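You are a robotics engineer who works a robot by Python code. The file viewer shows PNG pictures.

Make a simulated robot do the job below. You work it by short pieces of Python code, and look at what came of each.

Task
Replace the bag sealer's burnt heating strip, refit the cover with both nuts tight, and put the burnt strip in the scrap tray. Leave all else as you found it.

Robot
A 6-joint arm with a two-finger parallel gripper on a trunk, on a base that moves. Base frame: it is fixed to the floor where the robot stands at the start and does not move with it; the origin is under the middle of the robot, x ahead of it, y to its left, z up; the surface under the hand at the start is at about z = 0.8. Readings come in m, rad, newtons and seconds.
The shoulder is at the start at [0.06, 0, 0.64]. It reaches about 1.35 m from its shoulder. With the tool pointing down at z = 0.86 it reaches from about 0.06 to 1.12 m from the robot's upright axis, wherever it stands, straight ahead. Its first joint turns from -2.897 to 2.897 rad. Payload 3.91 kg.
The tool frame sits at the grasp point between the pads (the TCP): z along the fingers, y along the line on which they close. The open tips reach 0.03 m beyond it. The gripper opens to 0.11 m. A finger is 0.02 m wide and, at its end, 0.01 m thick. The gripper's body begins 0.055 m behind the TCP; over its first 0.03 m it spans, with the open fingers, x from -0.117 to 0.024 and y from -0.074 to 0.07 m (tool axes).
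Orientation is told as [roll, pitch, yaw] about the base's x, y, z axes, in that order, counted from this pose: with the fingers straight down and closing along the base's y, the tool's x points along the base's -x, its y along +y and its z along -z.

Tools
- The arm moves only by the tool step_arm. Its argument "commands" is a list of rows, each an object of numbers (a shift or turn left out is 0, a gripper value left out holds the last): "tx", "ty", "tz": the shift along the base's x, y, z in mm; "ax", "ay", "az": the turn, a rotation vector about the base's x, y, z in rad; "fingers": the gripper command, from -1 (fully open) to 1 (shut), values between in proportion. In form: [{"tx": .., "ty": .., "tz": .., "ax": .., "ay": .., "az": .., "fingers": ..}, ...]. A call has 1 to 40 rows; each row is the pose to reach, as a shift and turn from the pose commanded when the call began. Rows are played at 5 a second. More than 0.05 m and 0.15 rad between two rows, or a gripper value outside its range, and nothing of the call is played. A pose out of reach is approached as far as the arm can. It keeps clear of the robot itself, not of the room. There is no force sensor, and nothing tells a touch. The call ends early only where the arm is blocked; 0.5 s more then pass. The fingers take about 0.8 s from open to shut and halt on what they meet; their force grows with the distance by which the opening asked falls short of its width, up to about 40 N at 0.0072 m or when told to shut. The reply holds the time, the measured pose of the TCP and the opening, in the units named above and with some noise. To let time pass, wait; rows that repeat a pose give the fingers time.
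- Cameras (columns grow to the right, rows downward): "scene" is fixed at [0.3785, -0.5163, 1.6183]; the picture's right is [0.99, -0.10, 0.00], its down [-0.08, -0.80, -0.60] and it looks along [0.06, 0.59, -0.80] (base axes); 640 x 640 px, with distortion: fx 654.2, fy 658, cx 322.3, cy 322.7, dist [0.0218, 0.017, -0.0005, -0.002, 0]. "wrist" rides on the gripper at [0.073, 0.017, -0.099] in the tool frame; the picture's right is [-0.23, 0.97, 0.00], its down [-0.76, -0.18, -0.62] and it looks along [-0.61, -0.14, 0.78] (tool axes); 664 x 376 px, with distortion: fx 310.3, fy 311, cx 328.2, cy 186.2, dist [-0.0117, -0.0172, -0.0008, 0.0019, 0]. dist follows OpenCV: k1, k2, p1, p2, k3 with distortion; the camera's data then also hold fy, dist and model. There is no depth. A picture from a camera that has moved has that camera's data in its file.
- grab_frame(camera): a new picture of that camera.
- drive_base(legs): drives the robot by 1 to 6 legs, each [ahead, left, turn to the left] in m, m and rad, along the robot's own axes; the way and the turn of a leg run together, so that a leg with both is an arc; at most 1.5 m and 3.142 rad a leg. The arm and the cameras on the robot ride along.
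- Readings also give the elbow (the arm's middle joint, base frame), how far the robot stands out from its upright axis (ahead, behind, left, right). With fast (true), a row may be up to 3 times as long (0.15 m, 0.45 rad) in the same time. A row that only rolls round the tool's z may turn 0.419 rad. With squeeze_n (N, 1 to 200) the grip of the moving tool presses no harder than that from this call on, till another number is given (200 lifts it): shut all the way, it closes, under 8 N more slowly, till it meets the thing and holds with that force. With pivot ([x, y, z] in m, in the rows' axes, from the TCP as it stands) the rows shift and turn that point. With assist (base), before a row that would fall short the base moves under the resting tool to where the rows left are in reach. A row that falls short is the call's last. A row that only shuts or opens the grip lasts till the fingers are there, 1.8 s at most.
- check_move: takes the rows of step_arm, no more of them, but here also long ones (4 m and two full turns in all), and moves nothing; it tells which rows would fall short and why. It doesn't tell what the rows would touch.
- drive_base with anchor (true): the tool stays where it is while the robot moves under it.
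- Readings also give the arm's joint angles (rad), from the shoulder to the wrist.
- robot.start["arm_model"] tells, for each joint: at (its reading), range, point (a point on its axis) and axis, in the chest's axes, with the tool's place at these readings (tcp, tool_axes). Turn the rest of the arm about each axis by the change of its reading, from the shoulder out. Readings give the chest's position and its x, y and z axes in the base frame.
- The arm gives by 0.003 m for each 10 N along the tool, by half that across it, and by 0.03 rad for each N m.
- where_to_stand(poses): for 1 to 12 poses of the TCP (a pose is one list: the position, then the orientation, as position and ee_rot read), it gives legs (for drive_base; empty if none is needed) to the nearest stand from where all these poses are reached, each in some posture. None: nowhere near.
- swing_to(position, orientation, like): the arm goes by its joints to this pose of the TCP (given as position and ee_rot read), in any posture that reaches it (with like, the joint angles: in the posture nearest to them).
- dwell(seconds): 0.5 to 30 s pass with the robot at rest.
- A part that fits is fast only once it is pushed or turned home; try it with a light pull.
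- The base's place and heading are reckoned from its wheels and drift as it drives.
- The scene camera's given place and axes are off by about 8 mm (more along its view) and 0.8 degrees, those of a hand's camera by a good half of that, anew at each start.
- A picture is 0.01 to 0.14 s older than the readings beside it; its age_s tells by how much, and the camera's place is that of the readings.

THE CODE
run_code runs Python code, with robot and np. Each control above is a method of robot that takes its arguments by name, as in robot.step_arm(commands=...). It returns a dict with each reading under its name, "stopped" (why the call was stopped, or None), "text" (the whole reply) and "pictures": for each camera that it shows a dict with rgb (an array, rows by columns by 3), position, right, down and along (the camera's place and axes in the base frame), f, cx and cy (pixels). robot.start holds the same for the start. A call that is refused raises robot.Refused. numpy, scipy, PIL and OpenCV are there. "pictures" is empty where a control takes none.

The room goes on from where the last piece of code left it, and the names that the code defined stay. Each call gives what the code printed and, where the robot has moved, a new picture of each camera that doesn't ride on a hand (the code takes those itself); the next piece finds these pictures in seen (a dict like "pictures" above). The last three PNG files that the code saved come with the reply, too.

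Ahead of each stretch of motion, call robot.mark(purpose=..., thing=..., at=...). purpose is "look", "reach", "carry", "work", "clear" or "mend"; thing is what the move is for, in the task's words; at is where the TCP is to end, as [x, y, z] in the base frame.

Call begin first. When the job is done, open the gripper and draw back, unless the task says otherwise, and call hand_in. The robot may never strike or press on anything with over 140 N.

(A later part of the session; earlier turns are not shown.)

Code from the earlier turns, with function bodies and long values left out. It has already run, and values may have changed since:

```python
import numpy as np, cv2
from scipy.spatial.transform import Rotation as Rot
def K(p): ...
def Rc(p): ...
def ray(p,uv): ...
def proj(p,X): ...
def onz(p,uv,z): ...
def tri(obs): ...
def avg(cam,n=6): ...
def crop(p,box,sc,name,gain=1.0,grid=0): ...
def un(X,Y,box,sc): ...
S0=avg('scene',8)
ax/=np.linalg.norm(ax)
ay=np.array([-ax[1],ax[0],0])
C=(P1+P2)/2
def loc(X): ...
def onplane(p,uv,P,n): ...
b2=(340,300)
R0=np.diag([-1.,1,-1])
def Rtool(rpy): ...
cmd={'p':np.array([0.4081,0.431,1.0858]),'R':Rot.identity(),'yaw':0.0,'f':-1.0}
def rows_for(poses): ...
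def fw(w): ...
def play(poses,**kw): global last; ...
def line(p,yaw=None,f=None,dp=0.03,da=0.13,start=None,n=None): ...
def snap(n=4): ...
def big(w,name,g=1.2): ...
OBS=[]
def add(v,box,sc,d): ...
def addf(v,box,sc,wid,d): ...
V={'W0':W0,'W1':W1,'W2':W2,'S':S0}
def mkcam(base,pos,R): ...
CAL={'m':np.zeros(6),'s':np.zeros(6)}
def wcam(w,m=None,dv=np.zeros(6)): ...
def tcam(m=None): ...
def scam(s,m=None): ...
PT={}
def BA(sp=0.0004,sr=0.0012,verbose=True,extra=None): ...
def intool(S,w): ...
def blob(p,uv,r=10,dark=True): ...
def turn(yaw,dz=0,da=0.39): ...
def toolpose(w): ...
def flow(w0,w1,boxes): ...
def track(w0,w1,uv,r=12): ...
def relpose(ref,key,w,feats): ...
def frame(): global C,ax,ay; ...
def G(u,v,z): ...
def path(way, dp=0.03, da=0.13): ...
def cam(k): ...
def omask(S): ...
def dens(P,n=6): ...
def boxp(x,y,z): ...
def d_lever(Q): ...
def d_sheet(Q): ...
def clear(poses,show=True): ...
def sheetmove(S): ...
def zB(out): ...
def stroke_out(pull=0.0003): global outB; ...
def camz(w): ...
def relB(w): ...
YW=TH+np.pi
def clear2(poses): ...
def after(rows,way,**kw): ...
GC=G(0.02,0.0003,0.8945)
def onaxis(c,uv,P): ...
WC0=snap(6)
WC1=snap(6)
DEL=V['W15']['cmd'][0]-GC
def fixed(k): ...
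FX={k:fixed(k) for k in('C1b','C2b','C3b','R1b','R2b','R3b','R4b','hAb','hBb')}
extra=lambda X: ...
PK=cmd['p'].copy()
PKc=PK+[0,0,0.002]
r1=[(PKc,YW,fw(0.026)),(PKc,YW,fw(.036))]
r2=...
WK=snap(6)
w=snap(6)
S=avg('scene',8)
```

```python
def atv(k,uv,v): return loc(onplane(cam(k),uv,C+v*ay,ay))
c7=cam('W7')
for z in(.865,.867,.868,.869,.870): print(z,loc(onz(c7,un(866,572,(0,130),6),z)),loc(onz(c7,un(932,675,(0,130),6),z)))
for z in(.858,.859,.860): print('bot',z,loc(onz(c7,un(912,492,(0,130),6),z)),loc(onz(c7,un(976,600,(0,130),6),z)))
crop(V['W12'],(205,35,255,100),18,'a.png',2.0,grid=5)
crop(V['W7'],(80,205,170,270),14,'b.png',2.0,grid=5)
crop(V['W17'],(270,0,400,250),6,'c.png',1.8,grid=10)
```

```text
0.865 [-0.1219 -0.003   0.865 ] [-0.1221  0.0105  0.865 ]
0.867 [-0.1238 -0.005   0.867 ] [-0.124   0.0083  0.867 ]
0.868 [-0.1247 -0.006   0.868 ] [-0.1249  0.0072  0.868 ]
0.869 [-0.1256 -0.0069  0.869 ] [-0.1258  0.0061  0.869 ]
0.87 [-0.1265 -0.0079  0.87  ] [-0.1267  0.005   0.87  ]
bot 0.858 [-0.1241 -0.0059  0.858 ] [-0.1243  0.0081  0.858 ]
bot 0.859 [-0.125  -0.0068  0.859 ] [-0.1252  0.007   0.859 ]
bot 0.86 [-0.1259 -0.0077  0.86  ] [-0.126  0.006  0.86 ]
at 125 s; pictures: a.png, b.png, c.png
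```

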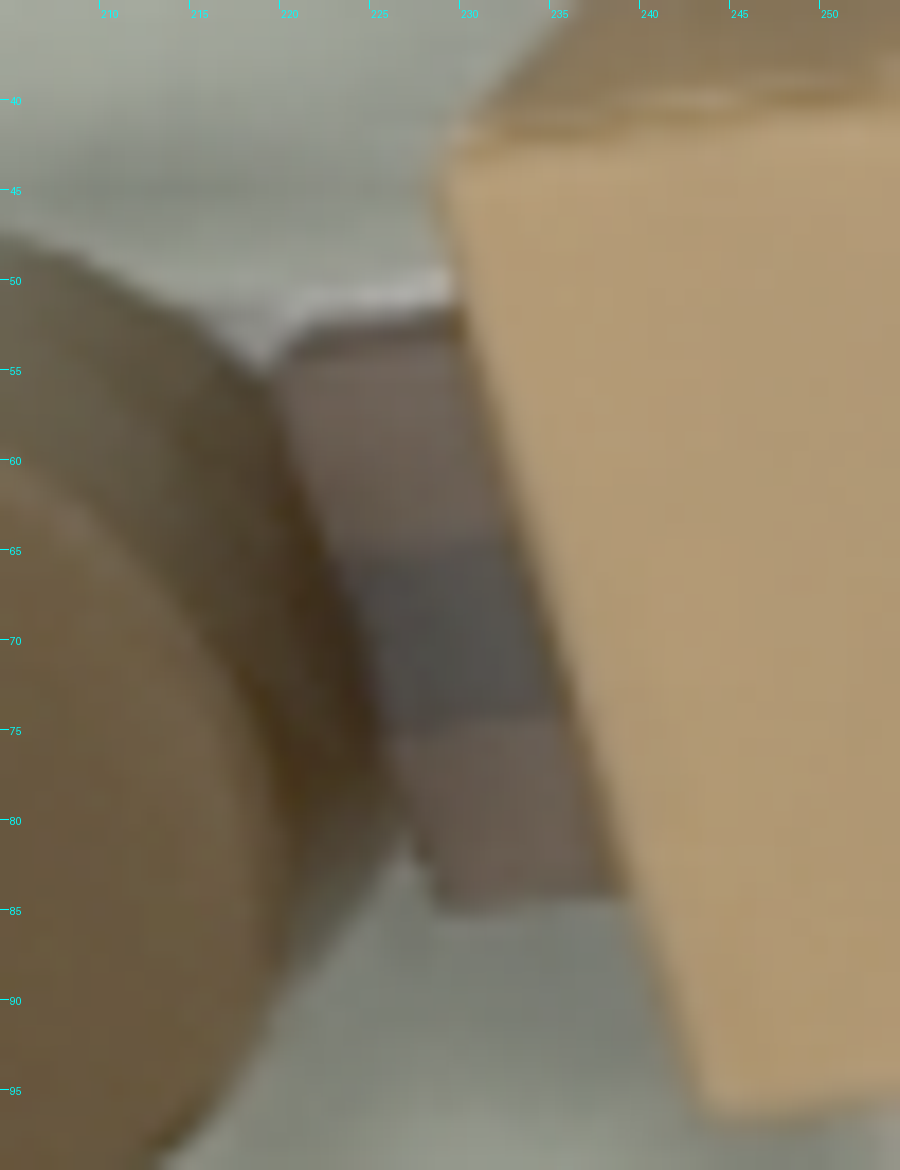

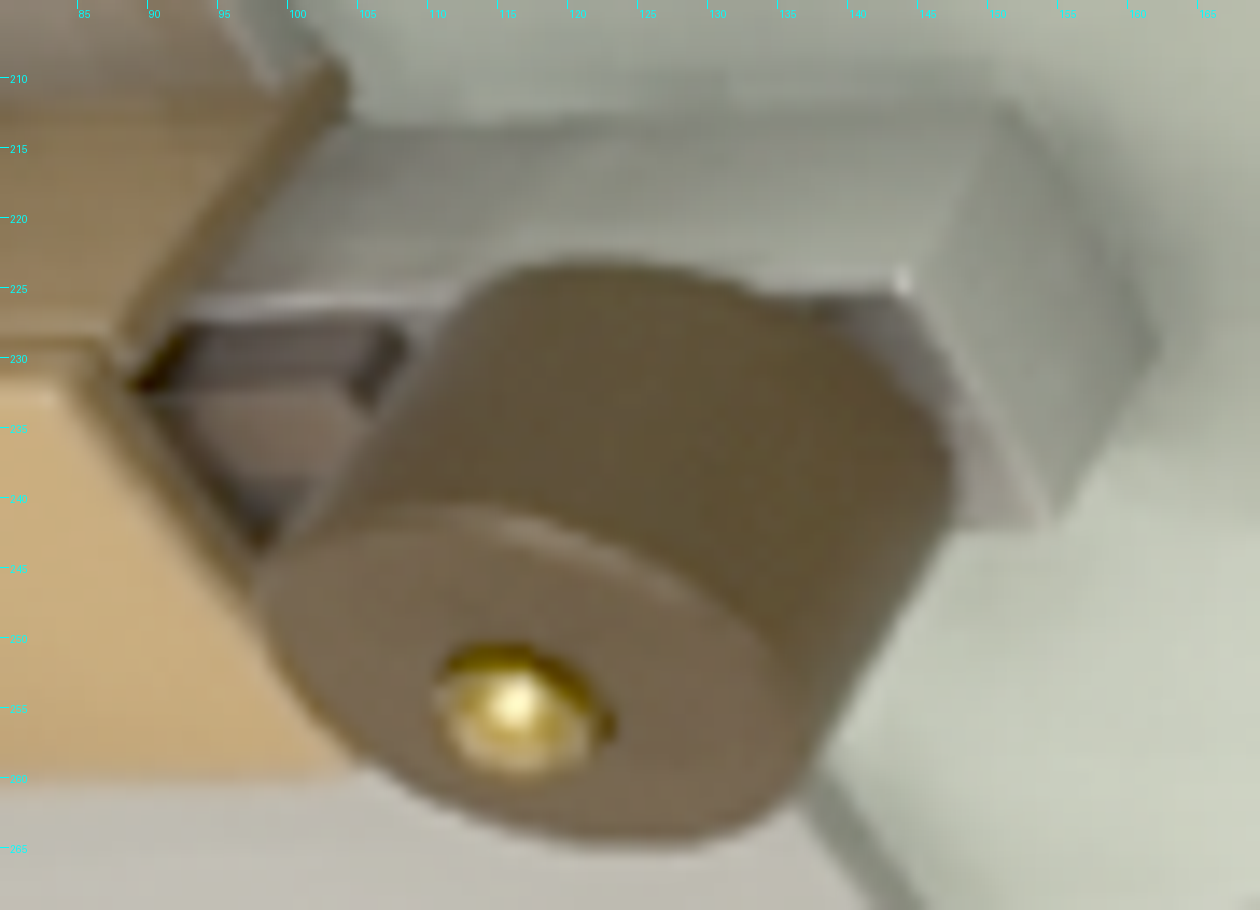

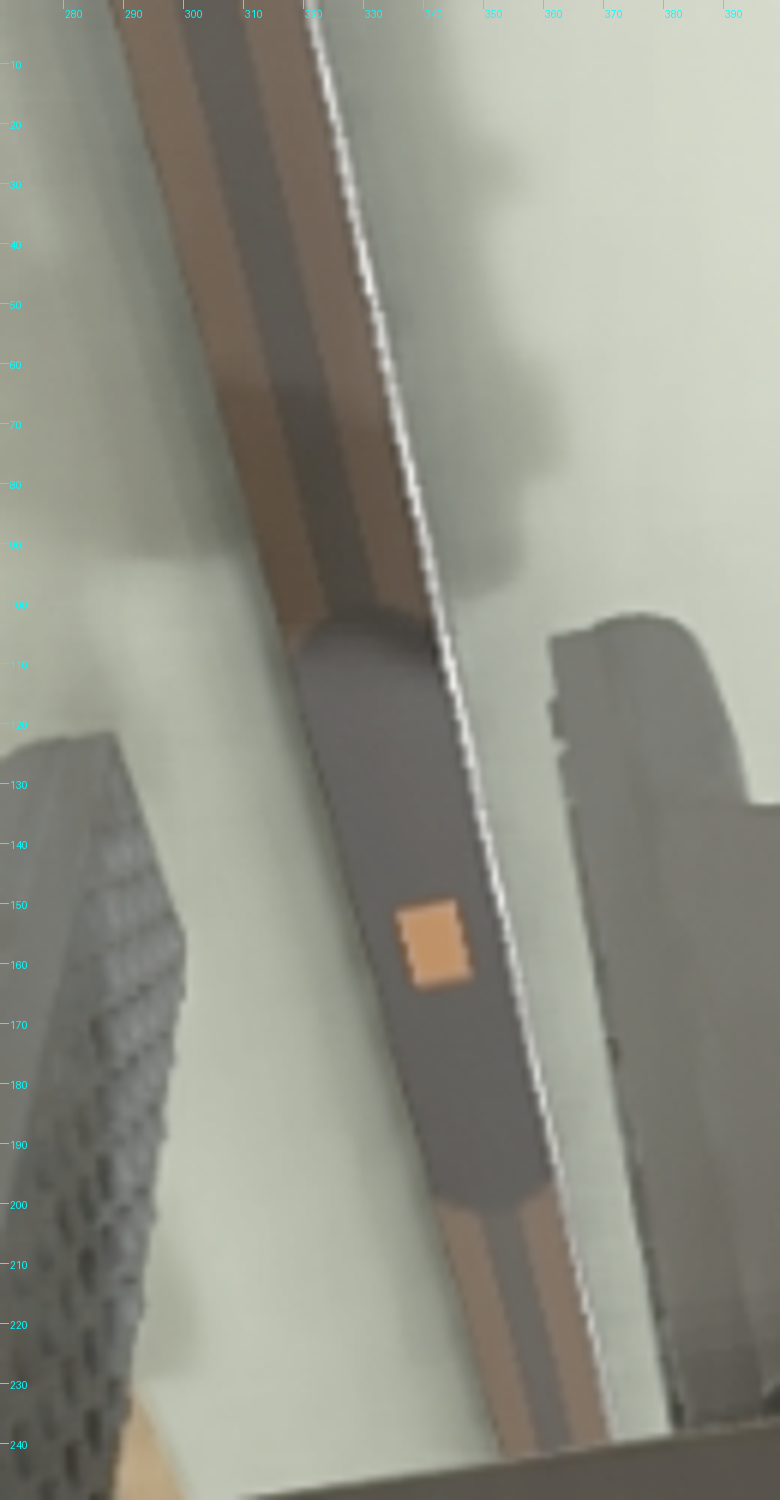

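```python
b_=((205,35),18)
print('stripe centre',atv('W12',un(450,640,*b_),0))
z=atv('W12',un(450,640,*b_),0)[2]
print('edges',loc(onz(cam('W12'),un(380,353,*b_),z)),loc(onz(cam('W12'),un(530,903,*b_),z)))
v=loc(onz(cam('W12'),un(380,353,*b_),z))[1]
print('side bottom',atv('W12',un(390,316,*b_),v))
b_=((80,205),14)
print('W7 strip top edge',atv('W7',un(250,390,*b_),-.0062),'bottom',atv('W7',un(280,325,*b_),-.0062),'bar edge',atv('W7',un(300,295,*b_),-.007),'bar foot',atv('W7',un(450,125,*b_),-.007))
print('eyelet top',atv('W7',un(522,700,*b_),0))
c=wcam(V['W17'])
for a in[(108,3),(305,3),(325,3),(500,1455),(612,1440),(435,945)]: print(loc(onz(c,un(*a,(270,0),6),z)))
c=cam('W12')
e=[onz(c,un(*a,(150,10),5),.881) for a in [(114,320),(350,380),(262,464),(203,232)]];print([loc(q) for q in e])
```

```text
stripe centre [0.1033 0.     0.8732]
edges [ 0.1029 -0.0063  0.8732] [0.1033 0.0062 0.8732]
side bottom [ 0.1036 -0.0063  0.8699]
W7 strip top edge [-0.1019 -0.0062  0.8723] bottom [-0.1011 -0.0062  0.8691] bar edge [-0.1019 -0.007   0.8684] bar foot [-0.1027 -0.007   0.8594]
eyelet top [-0.1145 -0.      0.8819]
[0.0713 0.0066 0.8732]
[ 0.0682 -0.0064  0.8732]
[ 0.0679 -0.0077  0.8732]
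[-0.0791  0.0066  0.8732]
[-0.0794 -0.0065  0.8732]
[-0.0081 -0.      0.8732]
[array([ 0.1235, -0.0036,  0.881 ]), array([0.1064, 0.0033, 0.881 ]), array([0.1161, 0.0093, 0.881 ]), array([ 0.1139, -0.0092,  0.881 ])]
at 125 s; pictures: none, as the robot has not moved
```

```python
GS=GC.copy();GS[2]=0.8997
play(line(GS,f=fw(.024),dp=0.009))
w=snap(6);V['W18']=w;print(camz(w))
crop(w,(180,0,420,250),5,'a.png',1.8,grid=10)
S=avg('scene',8);SE=S;crop(S,(270,160,380,285),10,'c.png',1.5)
```

```text
t 126.1 stop None cmd [0.4618 0.2216 0.8997] 2.01 meas [0.4611, 0.2219, 0.9005] [0.009, 0.001, 2.006] w 0.0235 q [-0.504, -0.208, 0.0, 2.087, 0.0, 1.265, -1.503]
[0.4609 0.2215 0.9012]
at 126 s; pictures: scene, a.png, c.png
```

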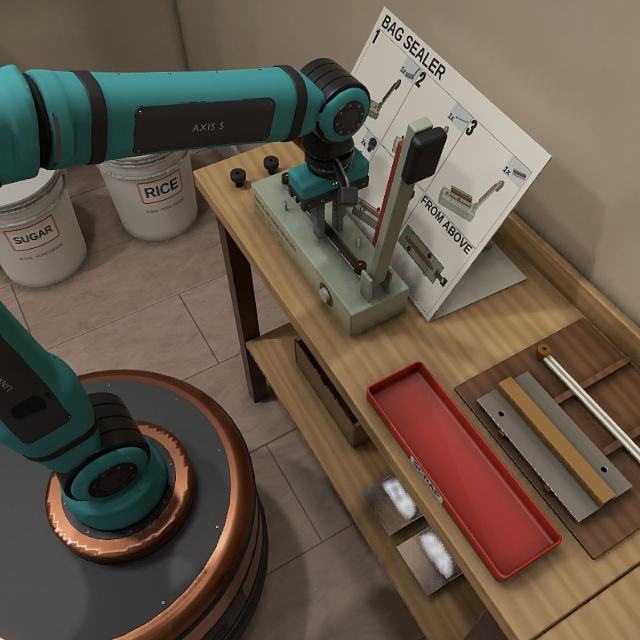

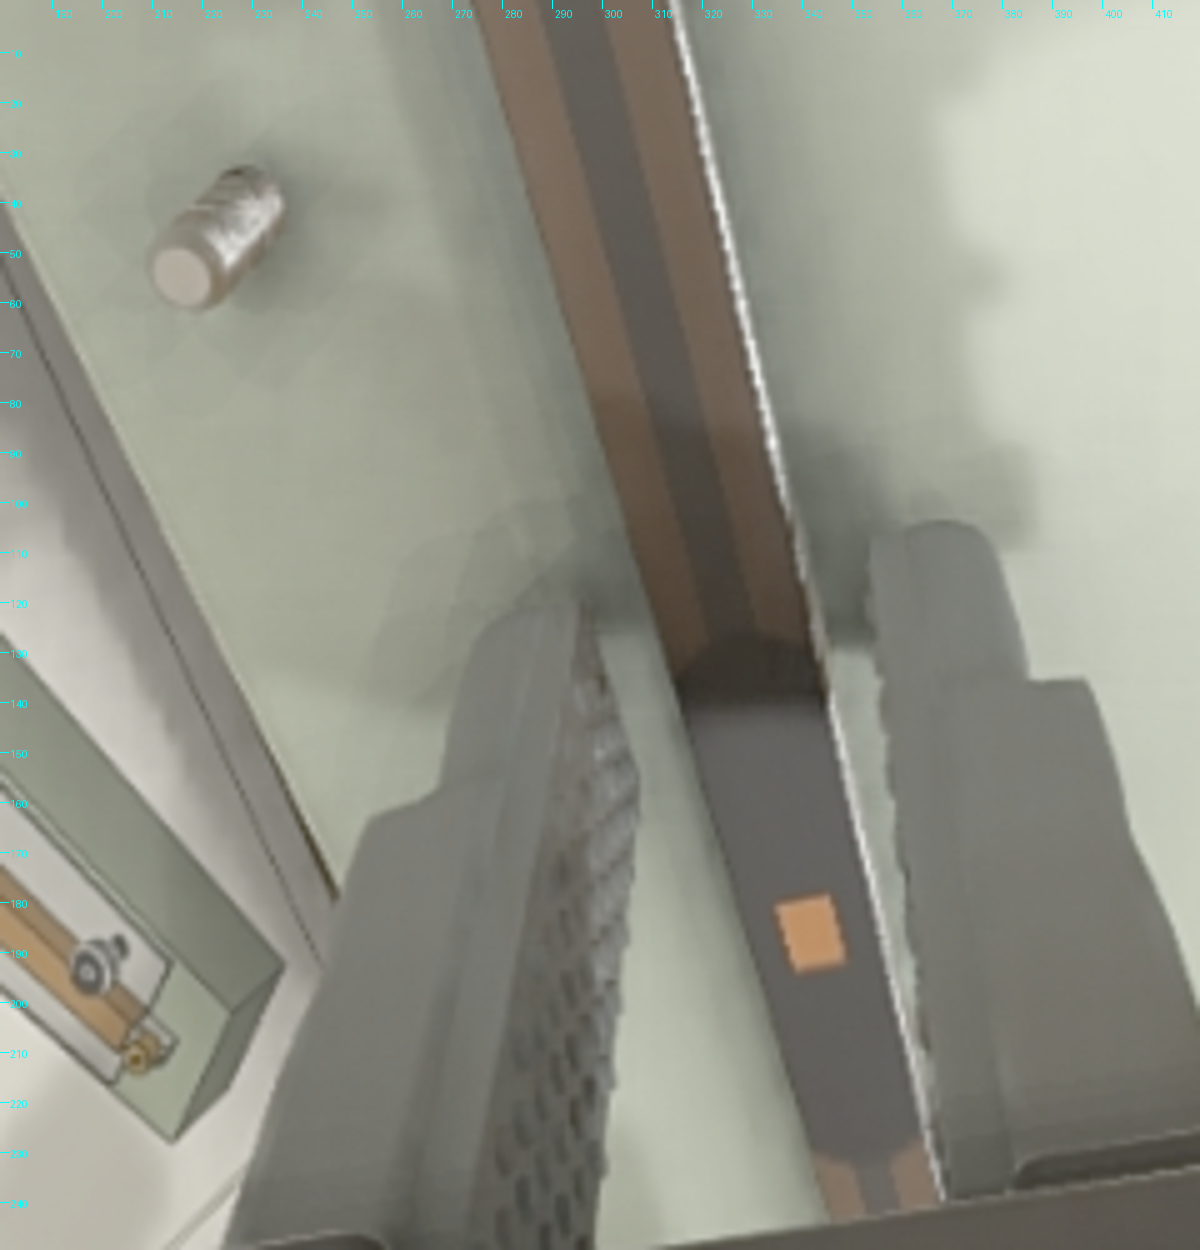

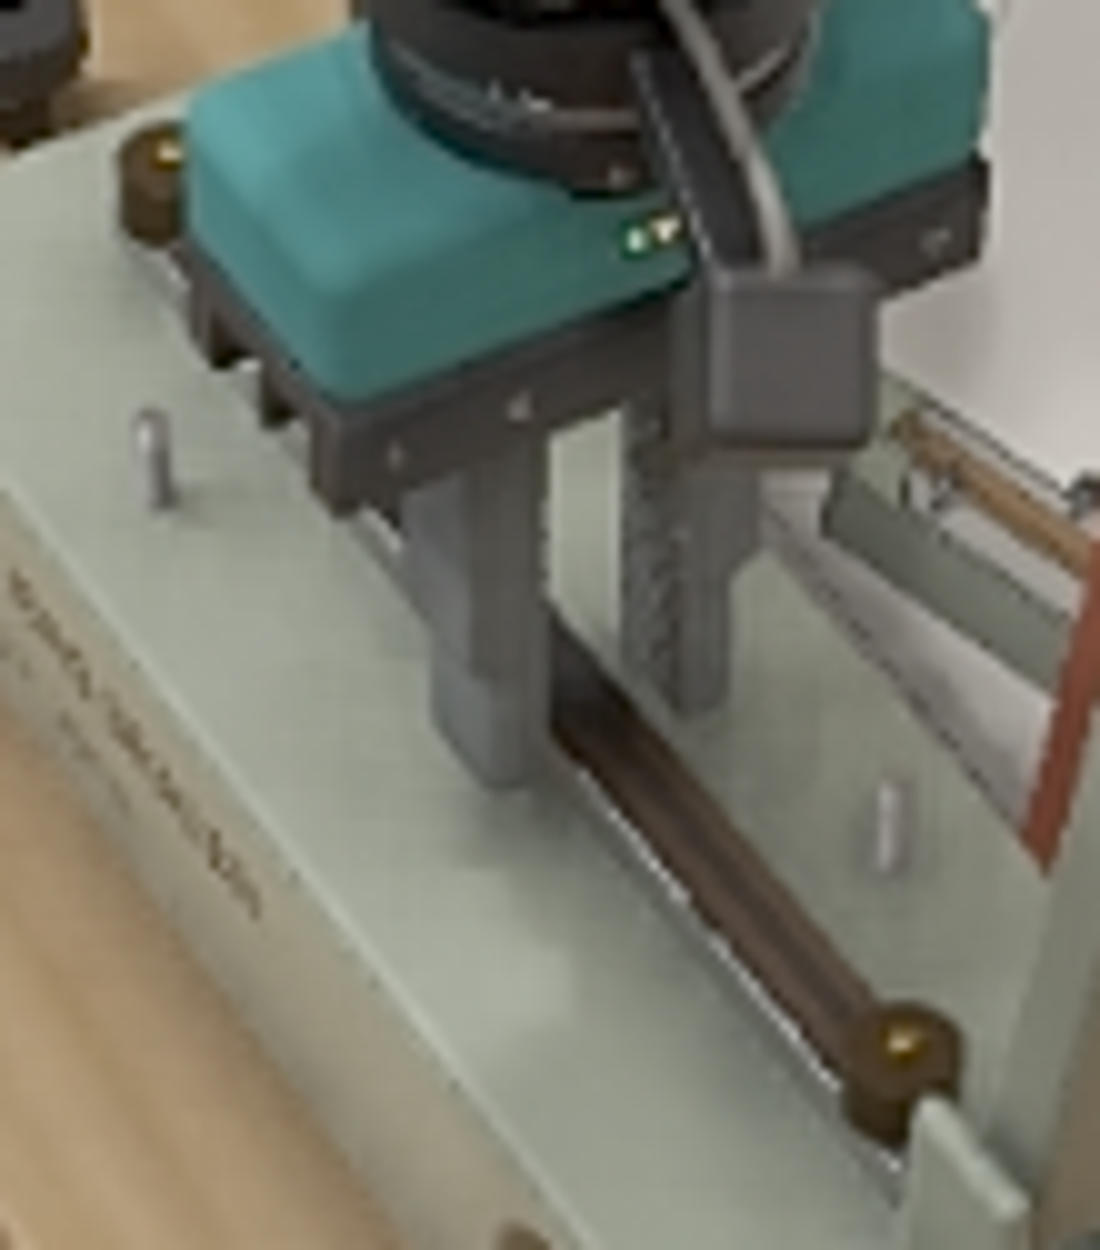

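```python
def gray(p): return cv2.cvtColor(p['rgb'],cv2.COLOR_RGB2GRAY).astype(np.float32)
def camv(w):
    for k in V:
        if V[k] is w: return cam(k)
    return wcam(w)
def unproj(c,UV,P,n):
    nn=cv2.undistortPoints(np.array(UV,float)[:,None],K(c),np.array(c['dist'],float))[:,0]
    d=np.c_[nn,np.ones(len(nn))]@Rc(c).T;o=c['position'];return o+d*(((P-o)@n)/(d@n))[:,None]
def transfer(wr,X,n,w,r=9,sr=7,cw=None):
    cr=camv(wr);cw=cw or camv(w);uv=proj(cw,X)[0];u,v=np.round(uv).astype(int)
    if not(r<=u<w['rgb'].shape[1]-r and r<=v<w['rgb'].shape[0]-r): return None,0
    yy,xx=np.mgrid[v-r:v+r+1,u-r:u+r+1];m=proj(cr,unproj(cw,np.c_[xx.ravel(),yy.ravel()],X,n)).astype(np.float32)
    T=cv2.remap(gray(wr),m[:,0].reshape(xx.shape),m[:,1].reshape(xx.shape),cv2.INTER_CUBIC,borderMode=cv2.BORDER_REPLICATE)
    g=gray(w);x0,y0=max(u-r-sr,0),max(v-r-sr,0);res=cv2.matchTemplate(g[y0:v+r+sr+1,x0:u+r+sr+1],T,cv2.TM_CCOEFF_NORMED)
    j,i=np.unravel_index(res.argmax(),res.shape);M=np.array([[1,0,x0+i],[0,1,y0+j]],np.float32)
    try: cc,M=cv2.findTransformECC(T,g,M,cv2.MOTION_TRANSLATION,(3,60,1e-5),None,1)
    except Exception: return None,0
    return uv+[M[0,2]-(u-r),M[1,2]-(v-r)],cc
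UP=np.array([0,0,1.]);SP=PT['G2'];SN=0.047*ax+ay-0.567*UP
def addfeat(name,refkey,uv,P,n,keys,r=9,th=.88):
    X=unproj(cam(refkey),[uv],P,n)[0];got=[]
    for k in keys:
        if k==refkey: continue
        q,cc=transfer(V[refkey],X,n,V[k],r)
        if cc>th: got.append((k,name,q))
    if got:
        OBS.append((refkey,name,np.array(uv,float)));OBS.extend(got);PT[name]=X;NRM[name]=(refkey,n,r)
    print(name,[g[0] for g in got])
NRM={}
V['WC0']=WC0;V['WC1']=WC1
ks=['W13','W14','WC0','WC1','W17','W18','W12','W10','W9']
for i,uv in enumerate([(78,15),(61,53),(122,32),(189,21),(176,81),(188,108),(164,125),(171,152),(212,170),(40,156),(128,128),(14,164)]):
    addfeat('F%d'%i,'W17',uv,SP,SN,ks)
addfeat('studB','W18',un(180,277,(180,0),5),np.array([0,0,.8797]),UP,['W14','WC0','W17'],r=7,th=.75)
addfeat('mark','W18',un(811,933,(180,0),5),np.array([0,0,.873]),UP,['W17'],r=10)
FX0=dict(FX)
def extra(X):
    o=[(X[k]-FX[k])/0.001 for k in FX]+[(X['studB']-X['nutB'])[:2]/.0002]
    return np.concatenate(o)
BA(sp=0.0006,sr=0.0018,extra=extra,verbose=False)
def tcp(k):
    p,Rt=toolpose(V[k]);d=CAL['dv'][k];Rt=Rot.from_rotvec(d[3:]).as_matrix()@Rt;return p+d[:3],Rt
for k in('W14','WC0','WC1','W17','W18'):
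    p,Rt=tcp(k);print(k,(p-V[k]['cmd'][0]).round(4),(Rot.from_matrix(Rt@R0).as_euler('xyz')-[0,0,YW]).round(4))
print(loc(PT['studB']),loc(PT['mark']),CAL['m'].round(4),CAL['fg'].round(4),loc(PT['pin1']),loc(PT['pin2']))
p,Rt=tcp('W18');print('mark in tool',Rt.T@(PT['mark']-p))
```

```text
F0 ['W13', 'W14', 'WC0', 'WC1', 'W18', 'W12']
F1 ['W13', 'W14', 'WC0', 'WC1', 'W18']
F2 ['W13', 'W14', 'WC0', 'WC1', 'W18', 'W12']
F3 ['W14']
F4 ['W14', 'WC0', 'WC1', 'W18', 'W10', 'W9']
F5 ['W14', 'WC1', 'W18', 'W10', 'W9']
F6 ['W14', 'WC0', 'WC1', 'W18', 'W10']
F7 ['W14', 'WC0', 'WC1', 'W18', 'W10']
F8 ['W13', 'W14', 'WC0', 'WC1', 'W18', 'W12', 'W10']
F9 ['W14', 'WC1', 'W10']
F10 ['W14', 'WC0', 'WC1', 'W18', 'W10']
F11 ['W14', 'WC1', 'W10', 'W9']
studB ['W14', 'WC0', 'W17']
mark ['W17']
W14 [ 0.     -0.0007  0.0007] [ 0.0043 -0.0016 -0.0022]
WC0 [-0.0005 -0.0003 -0.    ] [ 0.0052  0.0017 -0.0026]
WC1 [ 0.0007  0.0003 -0.0007] [ 0.0058  0.0023 -0.0021]
W17 [0.0009 0.0002 0.0003] [ 0.0033 -0.0009 -0.0021]
W18 [ 0.0002 -0.0005  0.0002] [ 0.0062  0.0001 -0.0035]
[0.0651 0.0308 0.8797] [-7.000e-03  1.000e-04  8.742e-01] [-0.0062 -0.0012  0.0068  0.0053 -0.0038 -0.0026] [0.0096 0.0303 0.0006] [-0.1147  0.      0.8826] [ 1.146e-01 -1.000e-04  8.826e-01]
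mark in tool [-2.74991115e-02  9.82022873e-05  2.57206287e-02]
at 126 s; pictures: none, as the robot has not moved
```

```python
GS[2]=0.9000
play([(GS,YW,fw(.02)),(GS,YW,1.0)])
w=snap(6);V['WS0']=w;print(camz(w))
crop(w,(180,0,420,250),5,'a.png',1.8,grid=10)
SS0=avg('scene',8)
if last['grip_width']<0.0132:
    robot.mark(purpose='carry',thing='burnt heating strip',at=G(0.44,-0.038,0.835).tolist())
    play(line(GS+[0,0,.004],dp=0.002))
    w=snap(6);V['WS1']=w;print(camz(w))
    crop(w,(180,0,420,250),5,'b.png',1.8,grid=10)
    S=avg('scene',8);crop(S,(270,160,380,285),10,'c.png',1.5)
    print(flow(SS0,S,[(352,258,366,274),(281,171,289,184),(312,285,335,305),(345,300,410,335)]))
```

```text
t 126.8 stop None cmd [0.4618 0.2216 0.9   ] 2.01 meas [0.4616, 0.2222, 0.8999] [0.01, 0.001, 2.006] w 0.0117 q [-0.506, -0.206, 0.0, 2.087, 0.0, 1.267, -1.501]
[0.4616 0.2215 0.8998]
t 127.8 stop None cmd [0.4618 0.2216 0.904 ] 2.01 meas [0.4623, 0.2229, 0.9043] [0.01, 0.001, 2.006] w 0.0117 q [-0.506, -0.209, 0.0, 2.082, 0.0, 1.274, -1.501]
[0.4618 0.2207 0.9033]
[(0.11, -0.69, 0.932), (0.01, -2.27, 0.792), (0.01, 0.03, 0.999), (-0.05, 0.01, 0.999)]
at 128 s; pictures: scene, a.png, b.png, c.png
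```

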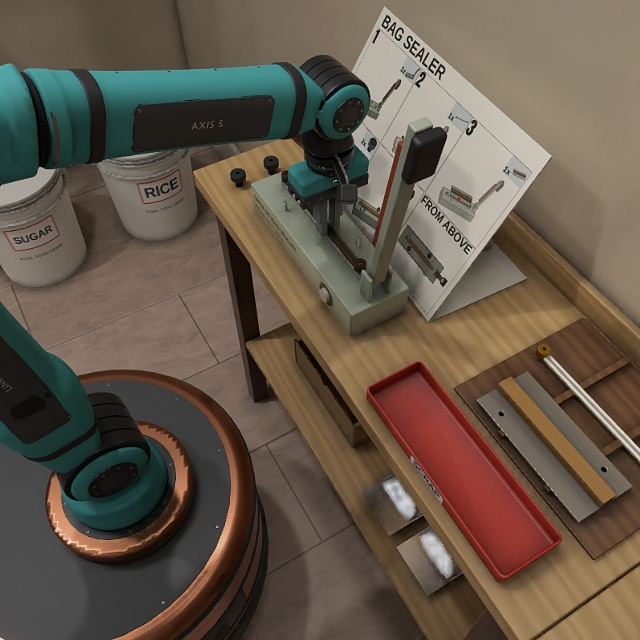

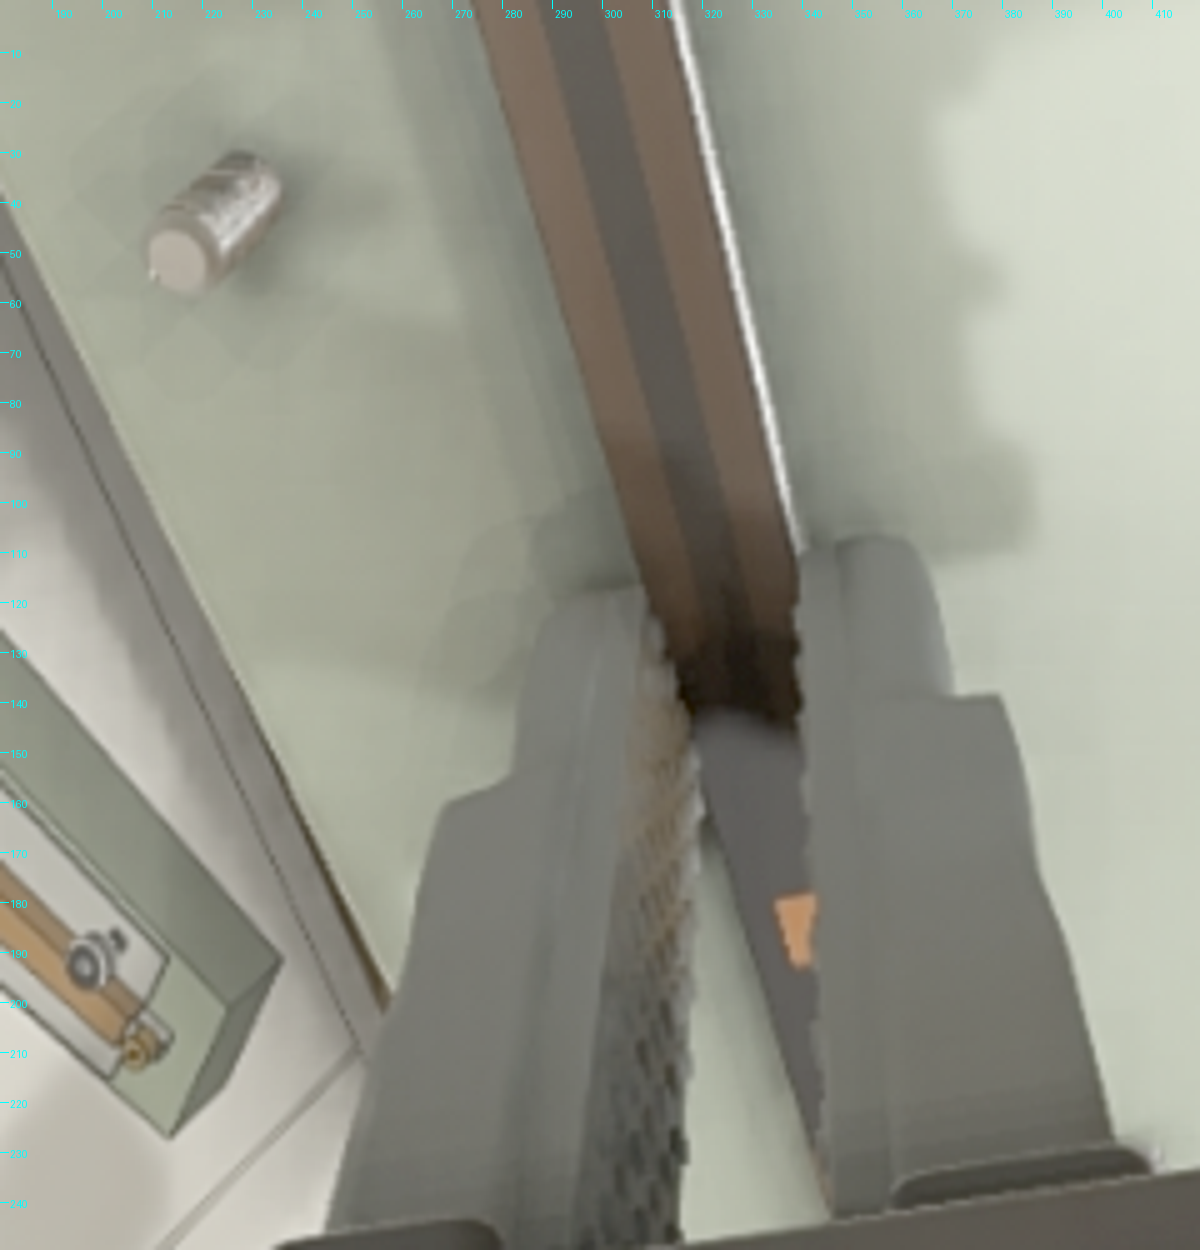

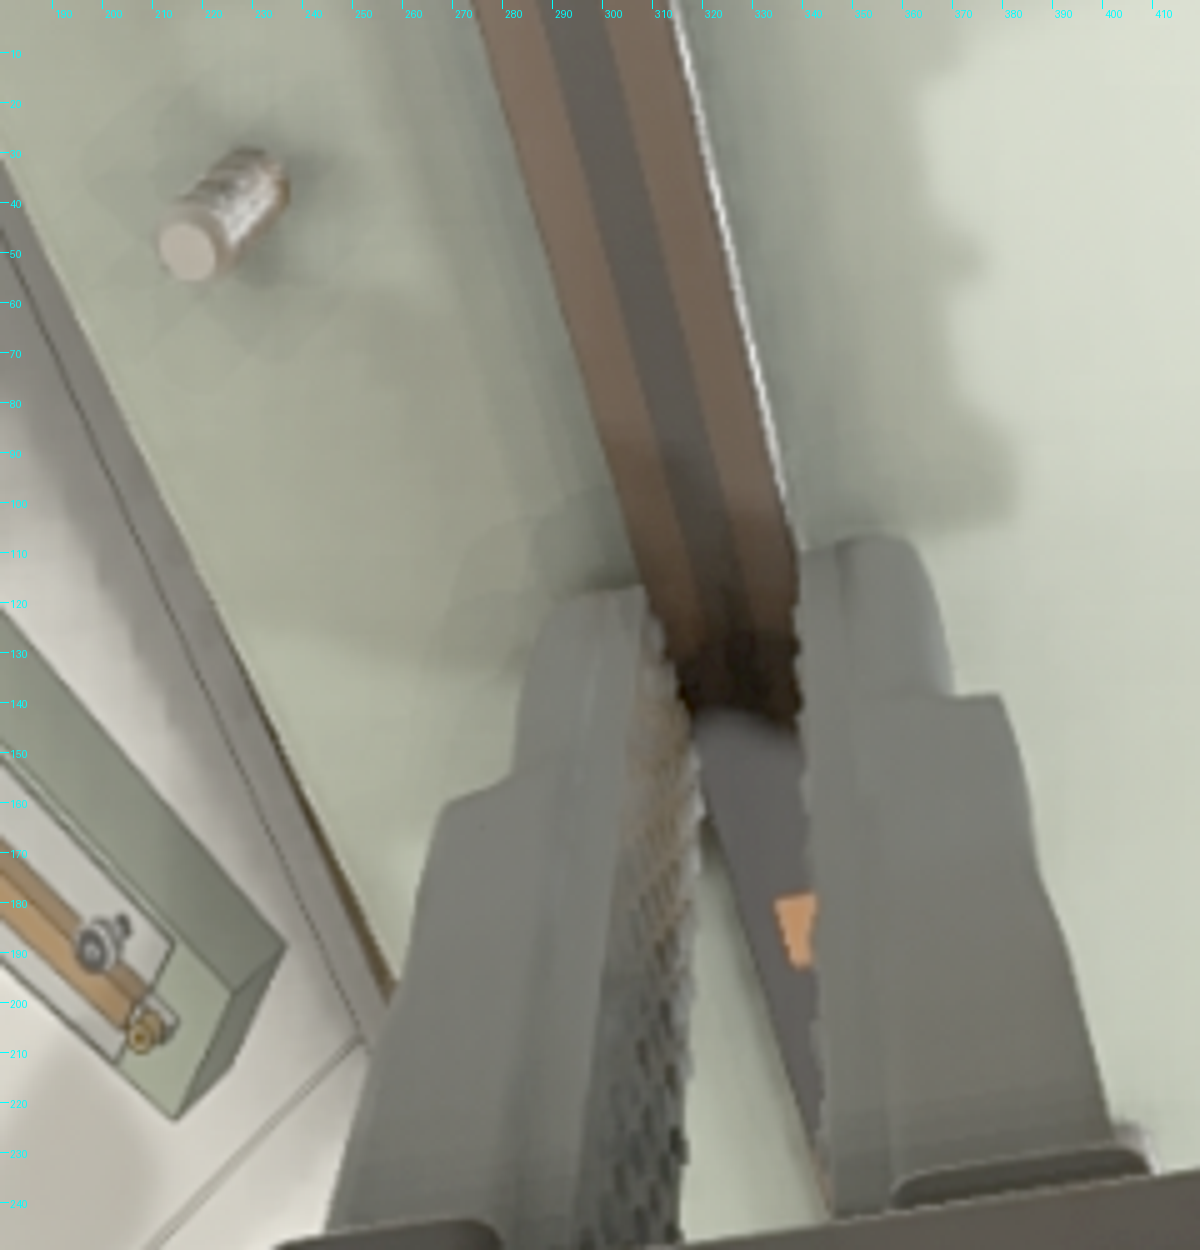

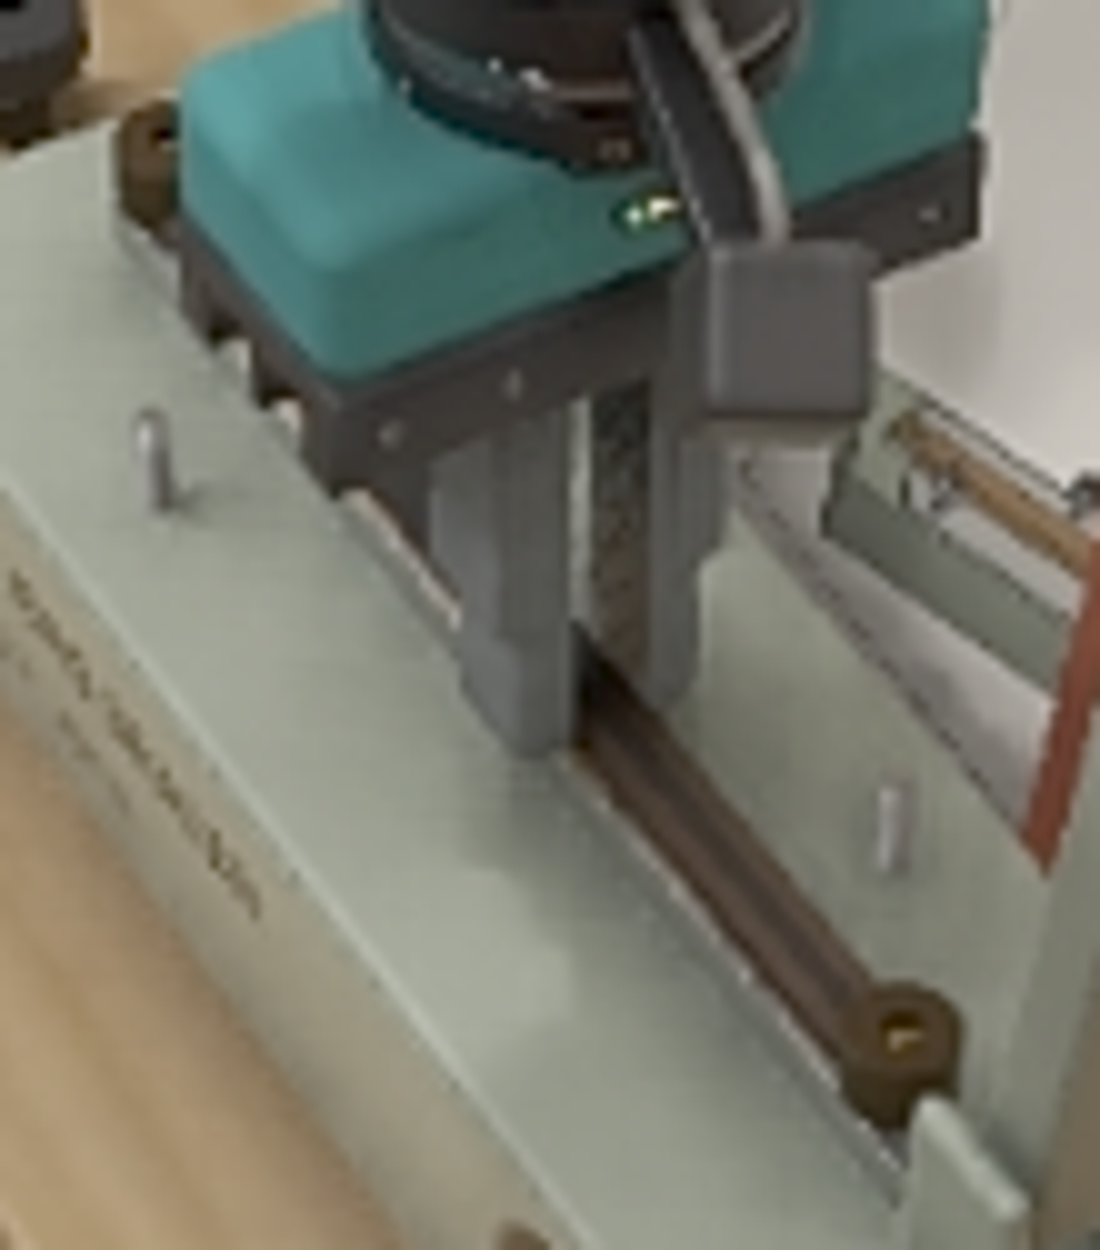

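```python
play(line(GS+[0,0,.018],dp=0.005))
w=snap(8);V['WS2']=w;print(camz(w))
crop(w,(180,0,420,250),5,'b.png',1.8,grid=10)
SS2=avg('scene',12);crop(SS2,(270,155,380,285),10,'c.png',1.5)
```

```text
t 128.8 stop None cmd [0.4618 0.2216 0.918 ] 2.01 meas [0.462, 0.2207, 0.9189] [0.01, 0.001, 2.006] w 0.0117 q [-0.504, -0.213, 0.0, 2.059, 0.0, 1.302, -1.501]
[0.462  0.2212 0.9177]
at 129 s; pictures: scene, b.png, c.png
```

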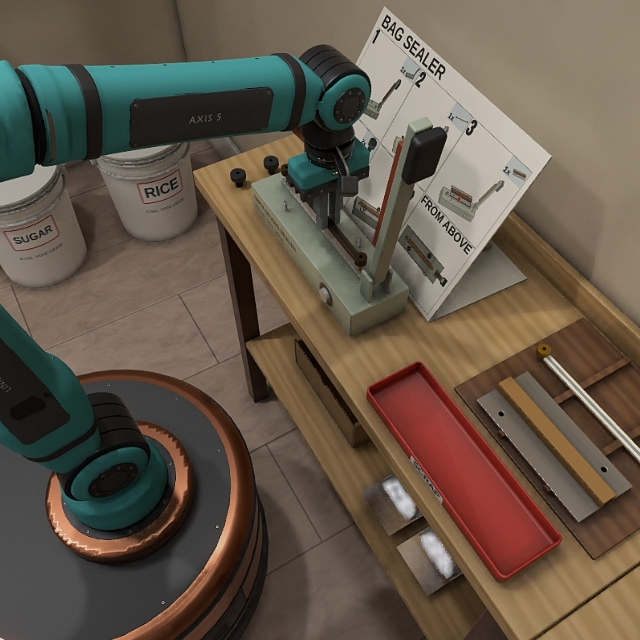

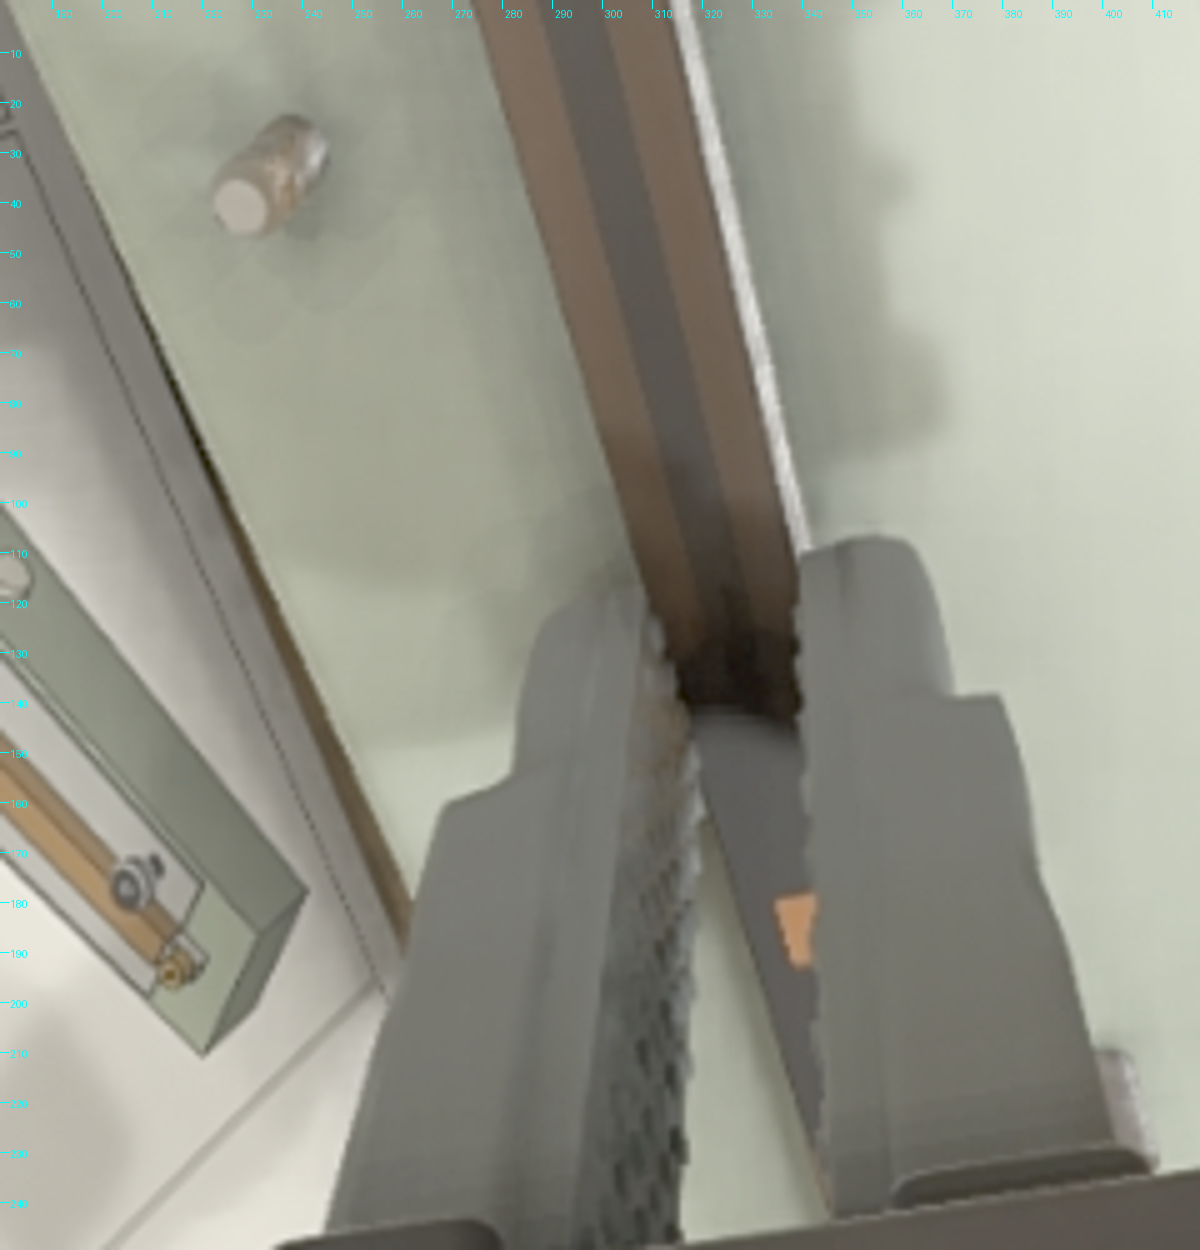

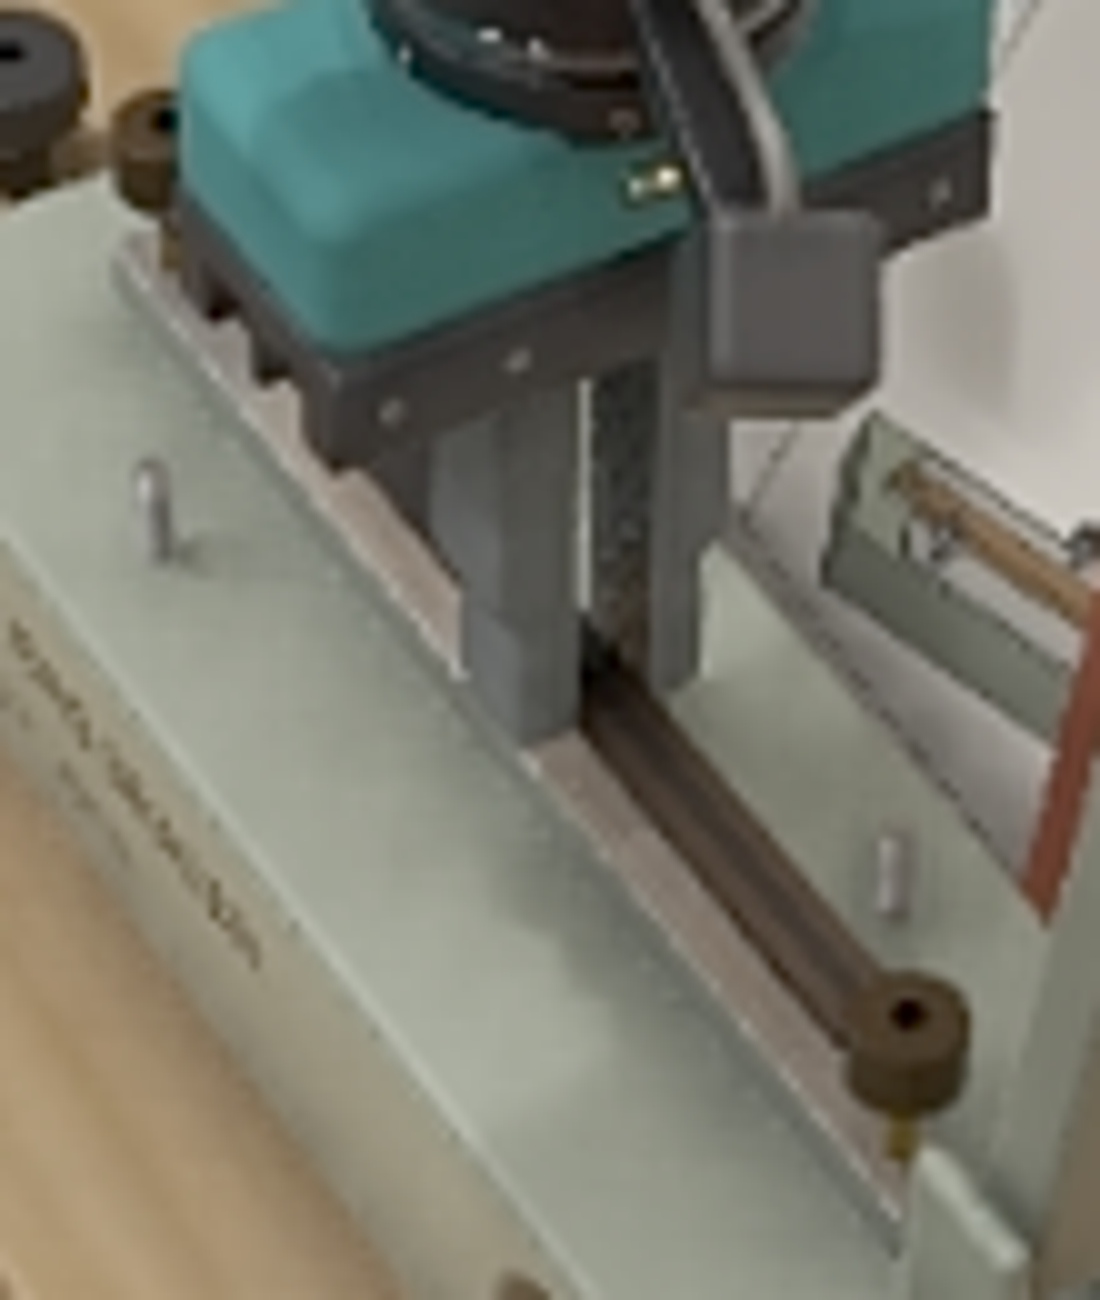

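```python
c=scam(S0)
for k,a in [('tray1',(107,355)),('tray2',(318,243)),('tray3',(890,955)),('tray4',(648,1120))]: print(k,loc(onz(c,un(*a,b2,4),.82)))
TR=G(0.4415,-0.040,0.8345)
rows=path([(G(0.02,-0.01,0.934),YW,None),(G(0.022,-0.055,0.942),YW,None),(G(0.06,-0.122,0.945),YW,None),(G(0.16,-0.138,0.945),YW,None),(G(0.30,-0.13,0.94),YW,None),(G(0.41,-0.075,0.915),YW,None),(TR+[0,0,.04],YW,None),(TR+[0,0,.018],YW,None)],dp=0.034)
clear2(rows)
play(rows)
w=snap(6);V['W19']=w;big(w,'a.png',1.3);print(camz(w))
S=avg('scene',6);crop(S,(350,340,590,600),5,'c.png',1.3)
```

```text
tray1 [ 0.2715 -0.0854  0.82  ]
tray2 [0.2707 0.0062 0.82  ]
tray3 [0.5686 0.0058 0.82  ]
tray4 [ 0.5691 -0.0885  0.82  ]
{}
forearm-lever (0.062, 10)
t 133.8 stop None cmd [ 0.6043 -0.1772  0.8525] 2.01 meas [0.6044, -0.1756, 0.8528] [0.005, 0.001, 2.006] w 0.0117 q [0.312, 0.003, 0.0, 1.97, -0.003, 1.169, -2.318]
[ 0.604  -0.1762  0.8537]
at 134 s; pictures: scene, a.png, c.png
```

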